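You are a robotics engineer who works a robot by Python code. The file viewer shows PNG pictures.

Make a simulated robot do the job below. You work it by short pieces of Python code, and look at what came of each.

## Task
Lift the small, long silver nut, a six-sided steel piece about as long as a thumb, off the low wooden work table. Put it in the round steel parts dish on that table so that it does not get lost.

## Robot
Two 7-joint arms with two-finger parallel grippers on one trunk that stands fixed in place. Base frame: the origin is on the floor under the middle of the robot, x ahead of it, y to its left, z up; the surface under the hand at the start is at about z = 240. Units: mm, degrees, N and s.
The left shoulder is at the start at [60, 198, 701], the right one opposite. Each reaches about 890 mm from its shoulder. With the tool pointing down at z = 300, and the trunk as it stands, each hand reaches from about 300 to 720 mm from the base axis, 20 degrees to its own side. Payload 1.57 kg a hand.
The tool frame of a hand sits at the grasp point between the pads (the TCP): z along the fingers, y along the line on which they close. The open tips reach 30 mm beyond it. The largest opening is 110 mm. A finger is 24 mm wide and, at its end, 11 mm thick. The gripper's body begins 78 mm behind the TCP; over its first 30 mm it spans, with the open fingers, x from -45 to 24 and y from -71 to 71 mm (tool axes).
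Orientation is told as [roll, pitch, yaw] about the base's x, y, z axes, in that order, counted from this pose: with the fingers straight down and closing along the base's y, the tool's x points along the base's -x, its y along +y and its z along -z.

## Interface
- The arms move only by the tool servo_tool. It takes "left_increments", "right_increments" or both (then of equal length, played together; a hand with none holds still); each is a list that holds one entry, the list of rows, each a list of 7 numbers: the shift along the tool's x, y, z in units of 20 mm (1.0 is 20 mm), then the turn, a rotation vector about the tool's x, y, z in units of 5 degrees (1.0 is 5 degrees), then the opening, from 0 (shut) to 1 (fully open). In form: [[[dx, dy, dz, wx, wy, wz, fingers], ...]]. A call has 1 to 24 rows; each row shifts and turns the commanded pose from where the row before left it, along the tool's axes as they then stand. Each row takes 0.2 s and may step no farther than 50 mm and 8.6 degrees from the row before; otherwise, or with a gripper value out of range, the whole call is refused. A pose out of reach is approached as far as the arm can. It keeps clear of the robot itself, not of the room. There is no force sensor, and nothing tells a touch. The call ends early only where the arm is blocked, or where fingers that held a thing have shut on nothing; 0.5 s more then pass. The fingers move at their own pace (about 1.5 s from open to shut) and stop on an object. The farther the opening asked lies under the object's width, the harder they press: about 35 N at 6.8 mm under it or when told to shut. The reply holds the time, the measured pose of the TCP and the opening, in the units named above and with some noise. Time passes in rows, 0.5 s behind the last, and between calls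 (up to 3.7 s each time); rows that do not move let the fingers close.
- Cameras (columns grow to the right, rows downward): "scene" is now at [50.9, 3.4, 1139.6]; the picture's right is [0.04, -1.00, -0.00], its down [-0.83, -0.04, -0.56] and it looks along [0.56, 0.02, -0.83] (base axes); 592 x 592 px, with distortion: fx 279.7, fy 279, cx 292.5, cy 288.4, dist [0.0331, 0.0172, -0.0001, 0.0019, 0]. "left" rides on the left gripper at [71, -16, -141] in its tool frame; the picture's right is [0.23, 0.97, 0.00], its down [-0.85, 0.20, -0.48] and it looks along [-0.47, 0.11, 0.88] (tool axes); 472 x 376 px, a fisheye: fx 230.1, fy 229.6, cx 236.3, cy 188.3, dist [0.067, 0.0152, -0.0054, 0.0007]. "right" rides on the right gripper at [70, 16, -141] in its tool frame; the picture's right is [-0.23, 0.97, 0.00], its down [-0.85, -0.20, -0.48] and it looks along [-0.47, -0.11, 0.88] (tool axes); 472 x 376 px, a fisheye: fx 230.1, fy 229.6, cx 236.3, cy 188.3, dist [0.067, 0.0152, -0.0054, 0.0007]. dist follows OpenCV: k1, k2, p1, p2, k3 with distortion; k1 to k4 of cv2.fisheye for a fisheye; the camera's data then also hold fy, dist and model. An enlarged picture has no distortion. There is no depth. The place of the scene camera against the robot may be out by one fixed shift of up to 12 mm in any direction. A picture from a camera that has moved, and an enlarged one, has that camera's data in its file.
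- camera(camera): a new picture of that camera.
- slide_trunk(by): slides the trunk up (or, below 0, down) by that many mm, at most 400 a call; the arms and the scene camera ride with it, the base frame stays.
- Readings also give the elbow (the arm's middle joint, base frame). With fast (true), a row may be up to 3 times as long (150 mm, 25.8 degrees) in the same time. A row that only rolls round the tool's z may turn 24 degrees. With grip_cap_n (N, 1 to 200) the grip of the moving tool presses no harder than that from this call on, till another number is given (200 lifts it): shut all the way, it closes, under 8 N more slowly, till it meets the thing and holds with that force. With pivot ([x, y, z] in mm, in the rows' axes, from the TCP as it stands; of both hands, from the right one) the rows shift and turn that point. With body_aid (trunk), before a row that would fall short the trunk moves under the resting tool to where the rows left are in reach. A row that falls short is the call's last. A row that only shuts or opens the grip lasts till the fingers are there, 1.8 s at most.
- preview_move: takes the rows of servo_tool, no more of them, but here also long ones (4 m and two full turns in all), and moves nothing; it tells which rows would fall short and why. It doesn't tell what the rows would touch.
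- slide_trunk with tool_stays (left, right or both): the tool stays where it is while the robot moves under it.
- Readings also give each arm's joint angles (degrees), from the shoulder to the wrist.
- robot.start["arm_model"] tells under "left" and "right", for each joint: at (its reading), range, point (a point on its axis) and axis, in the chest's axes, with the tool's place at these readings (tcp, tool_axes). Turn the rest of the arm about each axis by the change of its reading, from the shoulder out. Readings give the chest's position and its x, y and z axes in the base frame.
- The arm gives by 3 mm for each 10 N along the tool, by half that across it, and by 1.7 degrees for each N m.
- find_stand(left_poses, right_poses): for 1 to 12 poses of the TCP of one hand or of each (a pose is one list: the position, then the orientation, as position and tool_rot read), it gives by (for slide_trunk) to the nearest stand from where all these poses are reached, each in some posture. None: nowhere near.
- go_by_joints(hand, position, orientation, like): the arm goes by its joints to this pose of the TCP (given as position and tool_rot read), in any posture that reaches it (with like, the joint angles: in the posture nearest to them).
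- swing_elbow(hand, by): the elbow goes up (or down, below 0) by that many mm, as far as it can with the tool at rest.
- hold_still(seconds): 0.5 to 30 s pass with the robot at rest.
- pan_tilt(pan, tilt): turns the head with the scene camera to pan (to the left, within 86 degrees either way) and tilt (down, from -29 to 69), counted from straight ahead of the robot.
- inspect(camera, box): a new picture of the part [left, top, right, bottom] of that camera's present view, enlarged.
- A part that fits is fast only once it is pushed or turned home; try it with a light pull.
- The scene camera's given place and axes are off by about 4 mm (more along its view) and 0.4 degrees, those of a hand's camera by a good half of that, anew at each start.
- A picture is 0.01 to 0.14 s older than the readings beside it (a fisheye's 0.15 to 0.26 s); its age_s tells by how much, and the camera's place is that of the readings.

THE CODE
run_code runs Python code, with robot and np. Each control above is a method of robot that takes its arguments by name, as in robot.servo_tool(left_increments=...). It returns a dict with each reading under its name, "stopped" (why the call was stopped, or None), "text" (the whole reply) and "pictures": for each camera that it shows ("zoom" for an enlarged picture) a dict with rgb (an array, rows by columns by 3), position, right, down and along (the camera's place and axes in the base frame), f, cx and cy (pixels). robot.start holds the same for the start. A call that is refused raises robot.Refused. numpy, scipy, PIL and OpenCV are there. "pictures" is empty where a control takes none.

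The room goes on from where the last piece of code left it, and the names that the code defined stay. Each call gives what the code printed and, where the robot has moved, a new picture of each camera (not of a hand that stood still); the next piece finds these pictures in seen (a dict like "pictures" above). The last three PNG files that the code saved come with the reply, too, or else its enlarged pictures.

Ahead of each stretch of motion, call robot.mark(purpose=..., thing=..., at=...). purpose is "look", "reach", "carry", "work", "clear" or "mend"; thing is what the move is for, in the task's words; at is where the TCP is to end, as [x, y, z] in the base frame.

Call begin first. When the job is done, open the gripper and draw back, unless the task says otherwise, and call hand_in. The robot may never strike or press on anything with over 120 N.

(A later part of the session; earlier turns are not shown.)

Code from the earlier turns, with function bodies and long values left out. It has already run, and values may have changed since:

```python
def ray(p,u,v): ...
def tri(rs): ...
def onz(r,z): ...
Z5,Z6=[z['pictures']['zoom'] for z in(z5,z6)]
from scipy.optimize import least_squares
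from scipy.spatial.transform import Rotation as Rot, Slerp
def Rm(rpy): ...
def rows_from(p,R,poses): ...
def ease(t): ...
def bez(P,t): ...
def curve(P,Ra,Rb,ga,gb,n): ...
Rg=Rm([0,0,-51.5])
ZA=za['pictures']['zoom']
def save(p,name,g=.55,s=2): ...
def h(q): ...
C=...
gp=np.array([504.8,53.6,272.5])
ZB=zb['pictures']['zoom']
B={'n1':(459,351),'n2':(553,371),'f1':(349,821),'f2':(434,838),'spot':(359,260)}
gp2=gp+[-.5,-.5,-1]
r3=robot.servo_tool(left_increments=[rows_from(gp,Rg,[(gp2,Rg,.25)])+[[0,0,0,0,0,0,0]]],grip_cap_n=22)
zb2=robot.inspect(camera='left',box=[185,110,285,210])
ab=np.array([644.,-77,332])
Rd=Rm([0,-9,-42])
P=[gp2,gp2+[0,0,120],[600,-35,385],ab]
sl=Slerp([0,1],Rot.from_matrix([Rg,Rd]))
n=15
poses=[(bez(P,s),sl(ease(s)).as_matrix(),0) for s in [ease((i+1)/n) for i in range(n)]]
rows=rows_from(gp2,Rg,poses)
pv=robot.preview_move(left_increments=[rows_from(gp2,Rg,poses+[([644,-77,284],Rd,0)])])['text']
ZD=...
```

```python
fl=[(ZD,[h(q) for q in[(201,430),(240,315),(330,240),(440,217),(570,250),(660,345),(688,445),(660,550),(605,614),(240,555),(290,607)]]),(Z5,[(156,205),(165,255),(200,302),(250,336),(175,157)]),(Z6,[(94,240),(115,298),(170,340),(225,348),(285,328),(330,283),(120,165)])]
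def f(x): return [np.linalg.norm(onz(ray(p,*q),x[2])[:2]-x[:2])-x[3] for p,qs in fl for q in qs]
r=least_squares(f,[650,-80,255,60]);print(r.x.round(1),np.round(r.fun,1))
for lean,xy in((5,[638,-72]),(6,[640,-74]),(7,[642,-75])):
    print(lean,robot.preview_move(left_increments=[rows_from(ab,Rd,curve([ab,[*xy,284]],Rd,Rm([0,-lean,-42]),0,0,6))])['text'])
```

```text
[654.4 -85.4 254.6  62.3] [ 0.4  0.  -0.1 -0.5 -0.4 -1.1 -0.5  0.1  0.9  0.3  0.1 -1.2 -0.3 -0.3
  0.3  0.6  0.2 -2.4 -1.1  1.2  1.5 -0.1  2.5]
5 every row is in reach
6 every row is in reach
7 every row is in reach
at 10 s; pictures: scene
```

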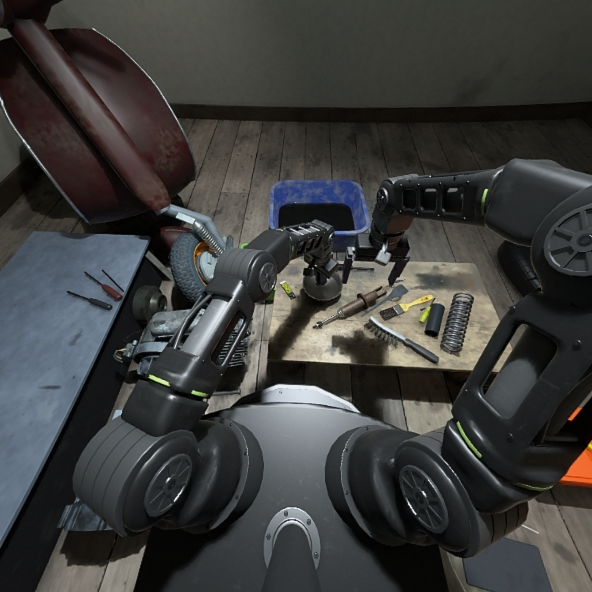

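```python
pl=np.array([643.,-77,285]);Rp=Rm([0,-7,-42])
rows=rows_from(ab,Rd,curve([ab,pl],Rd,Rp,0,0,7))
pv=robot.preview_move(left_increments=[rows])['text'];print(pv)
if 'every row' in pv:
    robot.mark(purpose='carry',thing='long silver nut',at=pl.tolist())
    r5=robot.servo_tool(left_increments=[rows]);print(r5['text'])
    zf=robot.inspect(camera='left',box=[185,110,285,210]);save(zf['pictures']['zoom'],'a.png')
    ze=robot.inspect(camera='scene',box=[285,250,355,320]);save(ze['pictures']['zoom'],'b.png',.6,1)
```

```text
every row is in reach
time_s: 11.7
left_position: [644.9, -76.0, 287.4]
left_tool_rot: [0.1, -7.2, -41.9]
left_grip_width: 14.4
left_joint angles: [-18.1, 96.1, -1.1, 31.9, -19.1, 52.9, -12.9]
left_elbow: [348.2, 83.6, 667.5]
right_position: [496.2, -180.7, 553.3]
right_tool_rot: [0.0, 0.1, 0.0]
right_grip_width: 109.9
right_joint angles: [-18.9, 23.8, -14.4, 106.0, -17.6, 54.1, 16.3]
right_elbow: [212.9, -252.0, 969.3]
left joints allow a turn about the tool's z of: [160.0, -190.0]
trunk travel left (down, up): [-149.0, 441.0]
chest position: [1.4, -0.4, 700.8]
chest axes: [[1.0, 0.0, -0.0021], [0.0, 1.0, 0.0007], [0.0021, -0.0007, 1.0]]
head pan, tilt: [2.5, 55.7]
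at 12 s; pictures: scene, left, a.png, b.png
```

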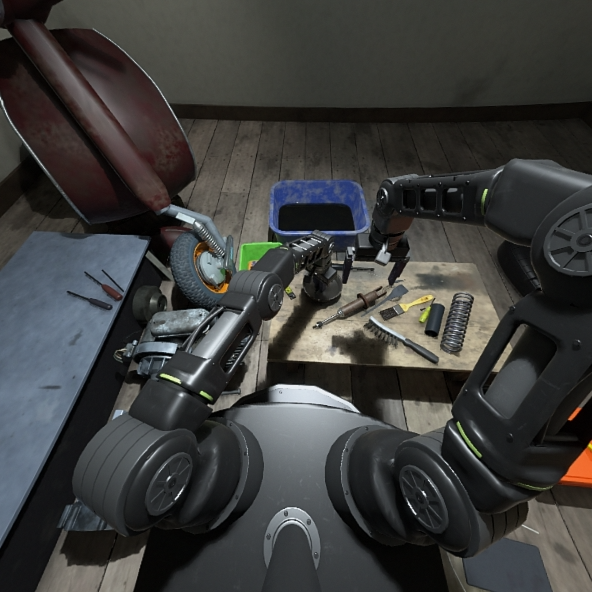

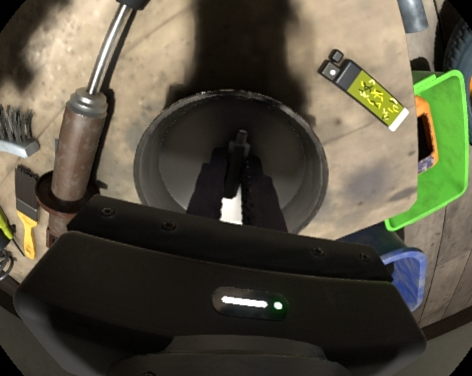

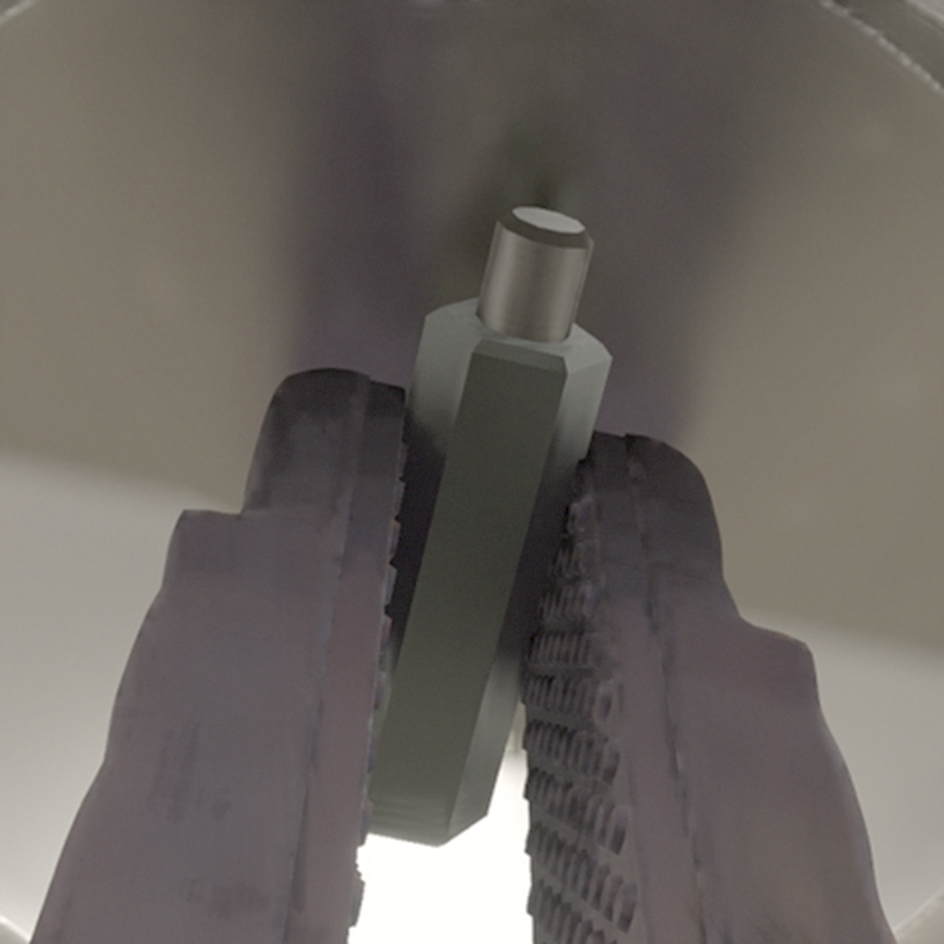

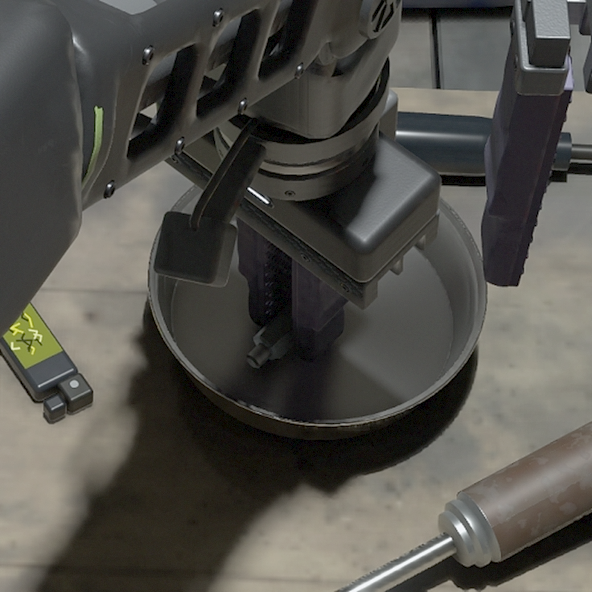

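```python
end=np.array([545.,70,440]);Re=Rm([0,0,-30])
P=[pl,pl+[-8,7,110],[600,-10,425],end];n=12
sl=Slerp([0,1],Rot.from_matrix([Rp,Re]))
poses=[(pl,Rp,.32),(pl,Rp,.32)]
for i in range(n):
    s=ease((i+1)/n);poses.append((bez(P,s),sl(ease(s)).as_matrix(),.32+.68*float(np.clip((s-.25)/.7,0,1))))
rows=rows_from(pl,Rp,poses)
pv=robot.preview_move(left_increments=[rows])['text'];print(pv, max(np.linalg.norm(r[:3]) for r in rows)*20)
if 'every row' in pv:
    robot.mark(purpose='clear',thing='long silver nut',at=end.tolist())
    r6=robot.servo_tool(left_increments=[rows]);print(r6['text'])
    zg=robot.inspect(camera='scene',box=[255,250,365,360])
    zh=robot.inspect(camera='right',box=[245,125,345,225])
```

```text
every row is in reach 29.038255952014342
time_s: 15.4
left_position: [545.7, 72.6, 441.8]
left_tool_rot: [0.0, 0.0, -29.9]
left_grip_width: 109.9
left_joint angles: [-18.8, 48.7, -7.7, 91.9, -19.2, 46.0, -2.4]
left_elbow: [304.4, 187.2, 892.3]
right_position: [496.3, -180.5, 553.3]
right_tool_rot: [0.0, 0.1, 0.0]
right_grip_width: 109.9
right_joint angles: [-18.8, 23.9, -14.4, 105.9, -17.6, 54.1, 16.3]
right_elbow: [210.9, -252.4, 965.4]
left joints allow a turn about the tool's z of: [190.0, -220.0]
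trunk travel left (down, up): [-149.0, 441.0]
chest position: [1.3, -0.1, 700.7]
chest axes: [[1.0, 0.0, -0.002], [0.0, 1.0, 0.0003], [0.002, -0.0003, 1.0]]
head pan, tilt: [2.5, 55.7]
at 15 s; pictures: scene, left, 047_zoom.png, 048_zoom.png
```

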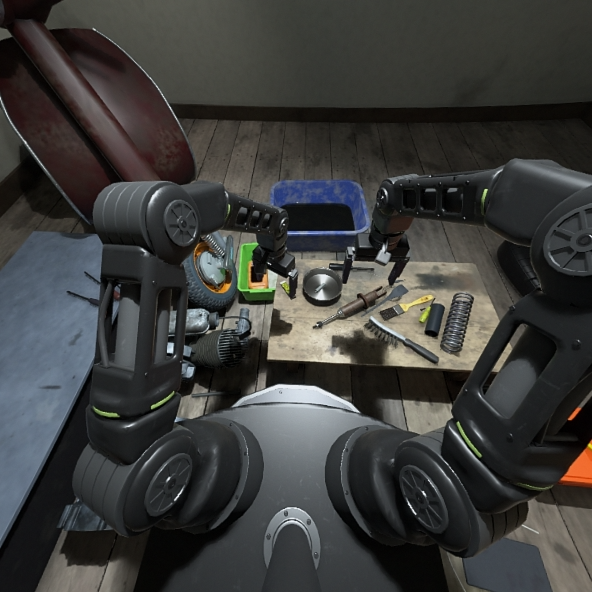

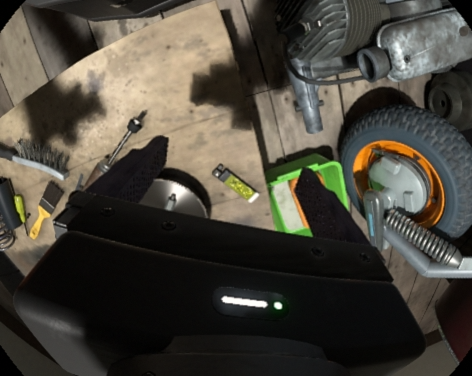

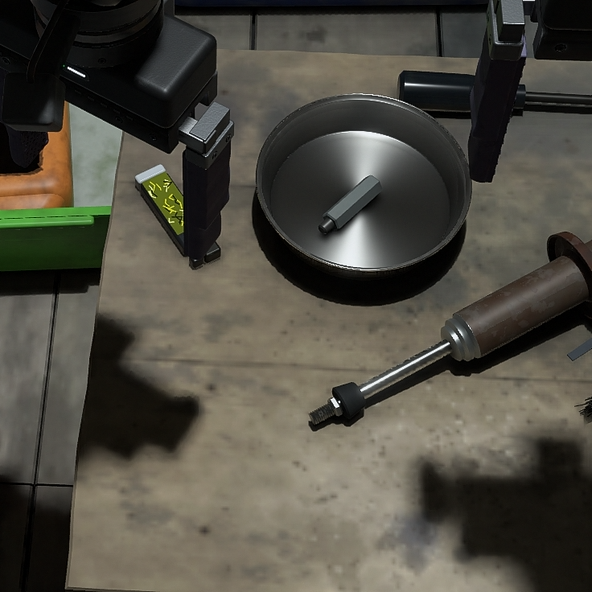

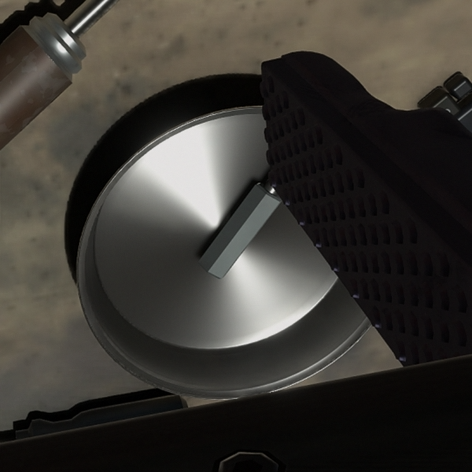

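Request:
hand_in()

```text
Handed in.
```

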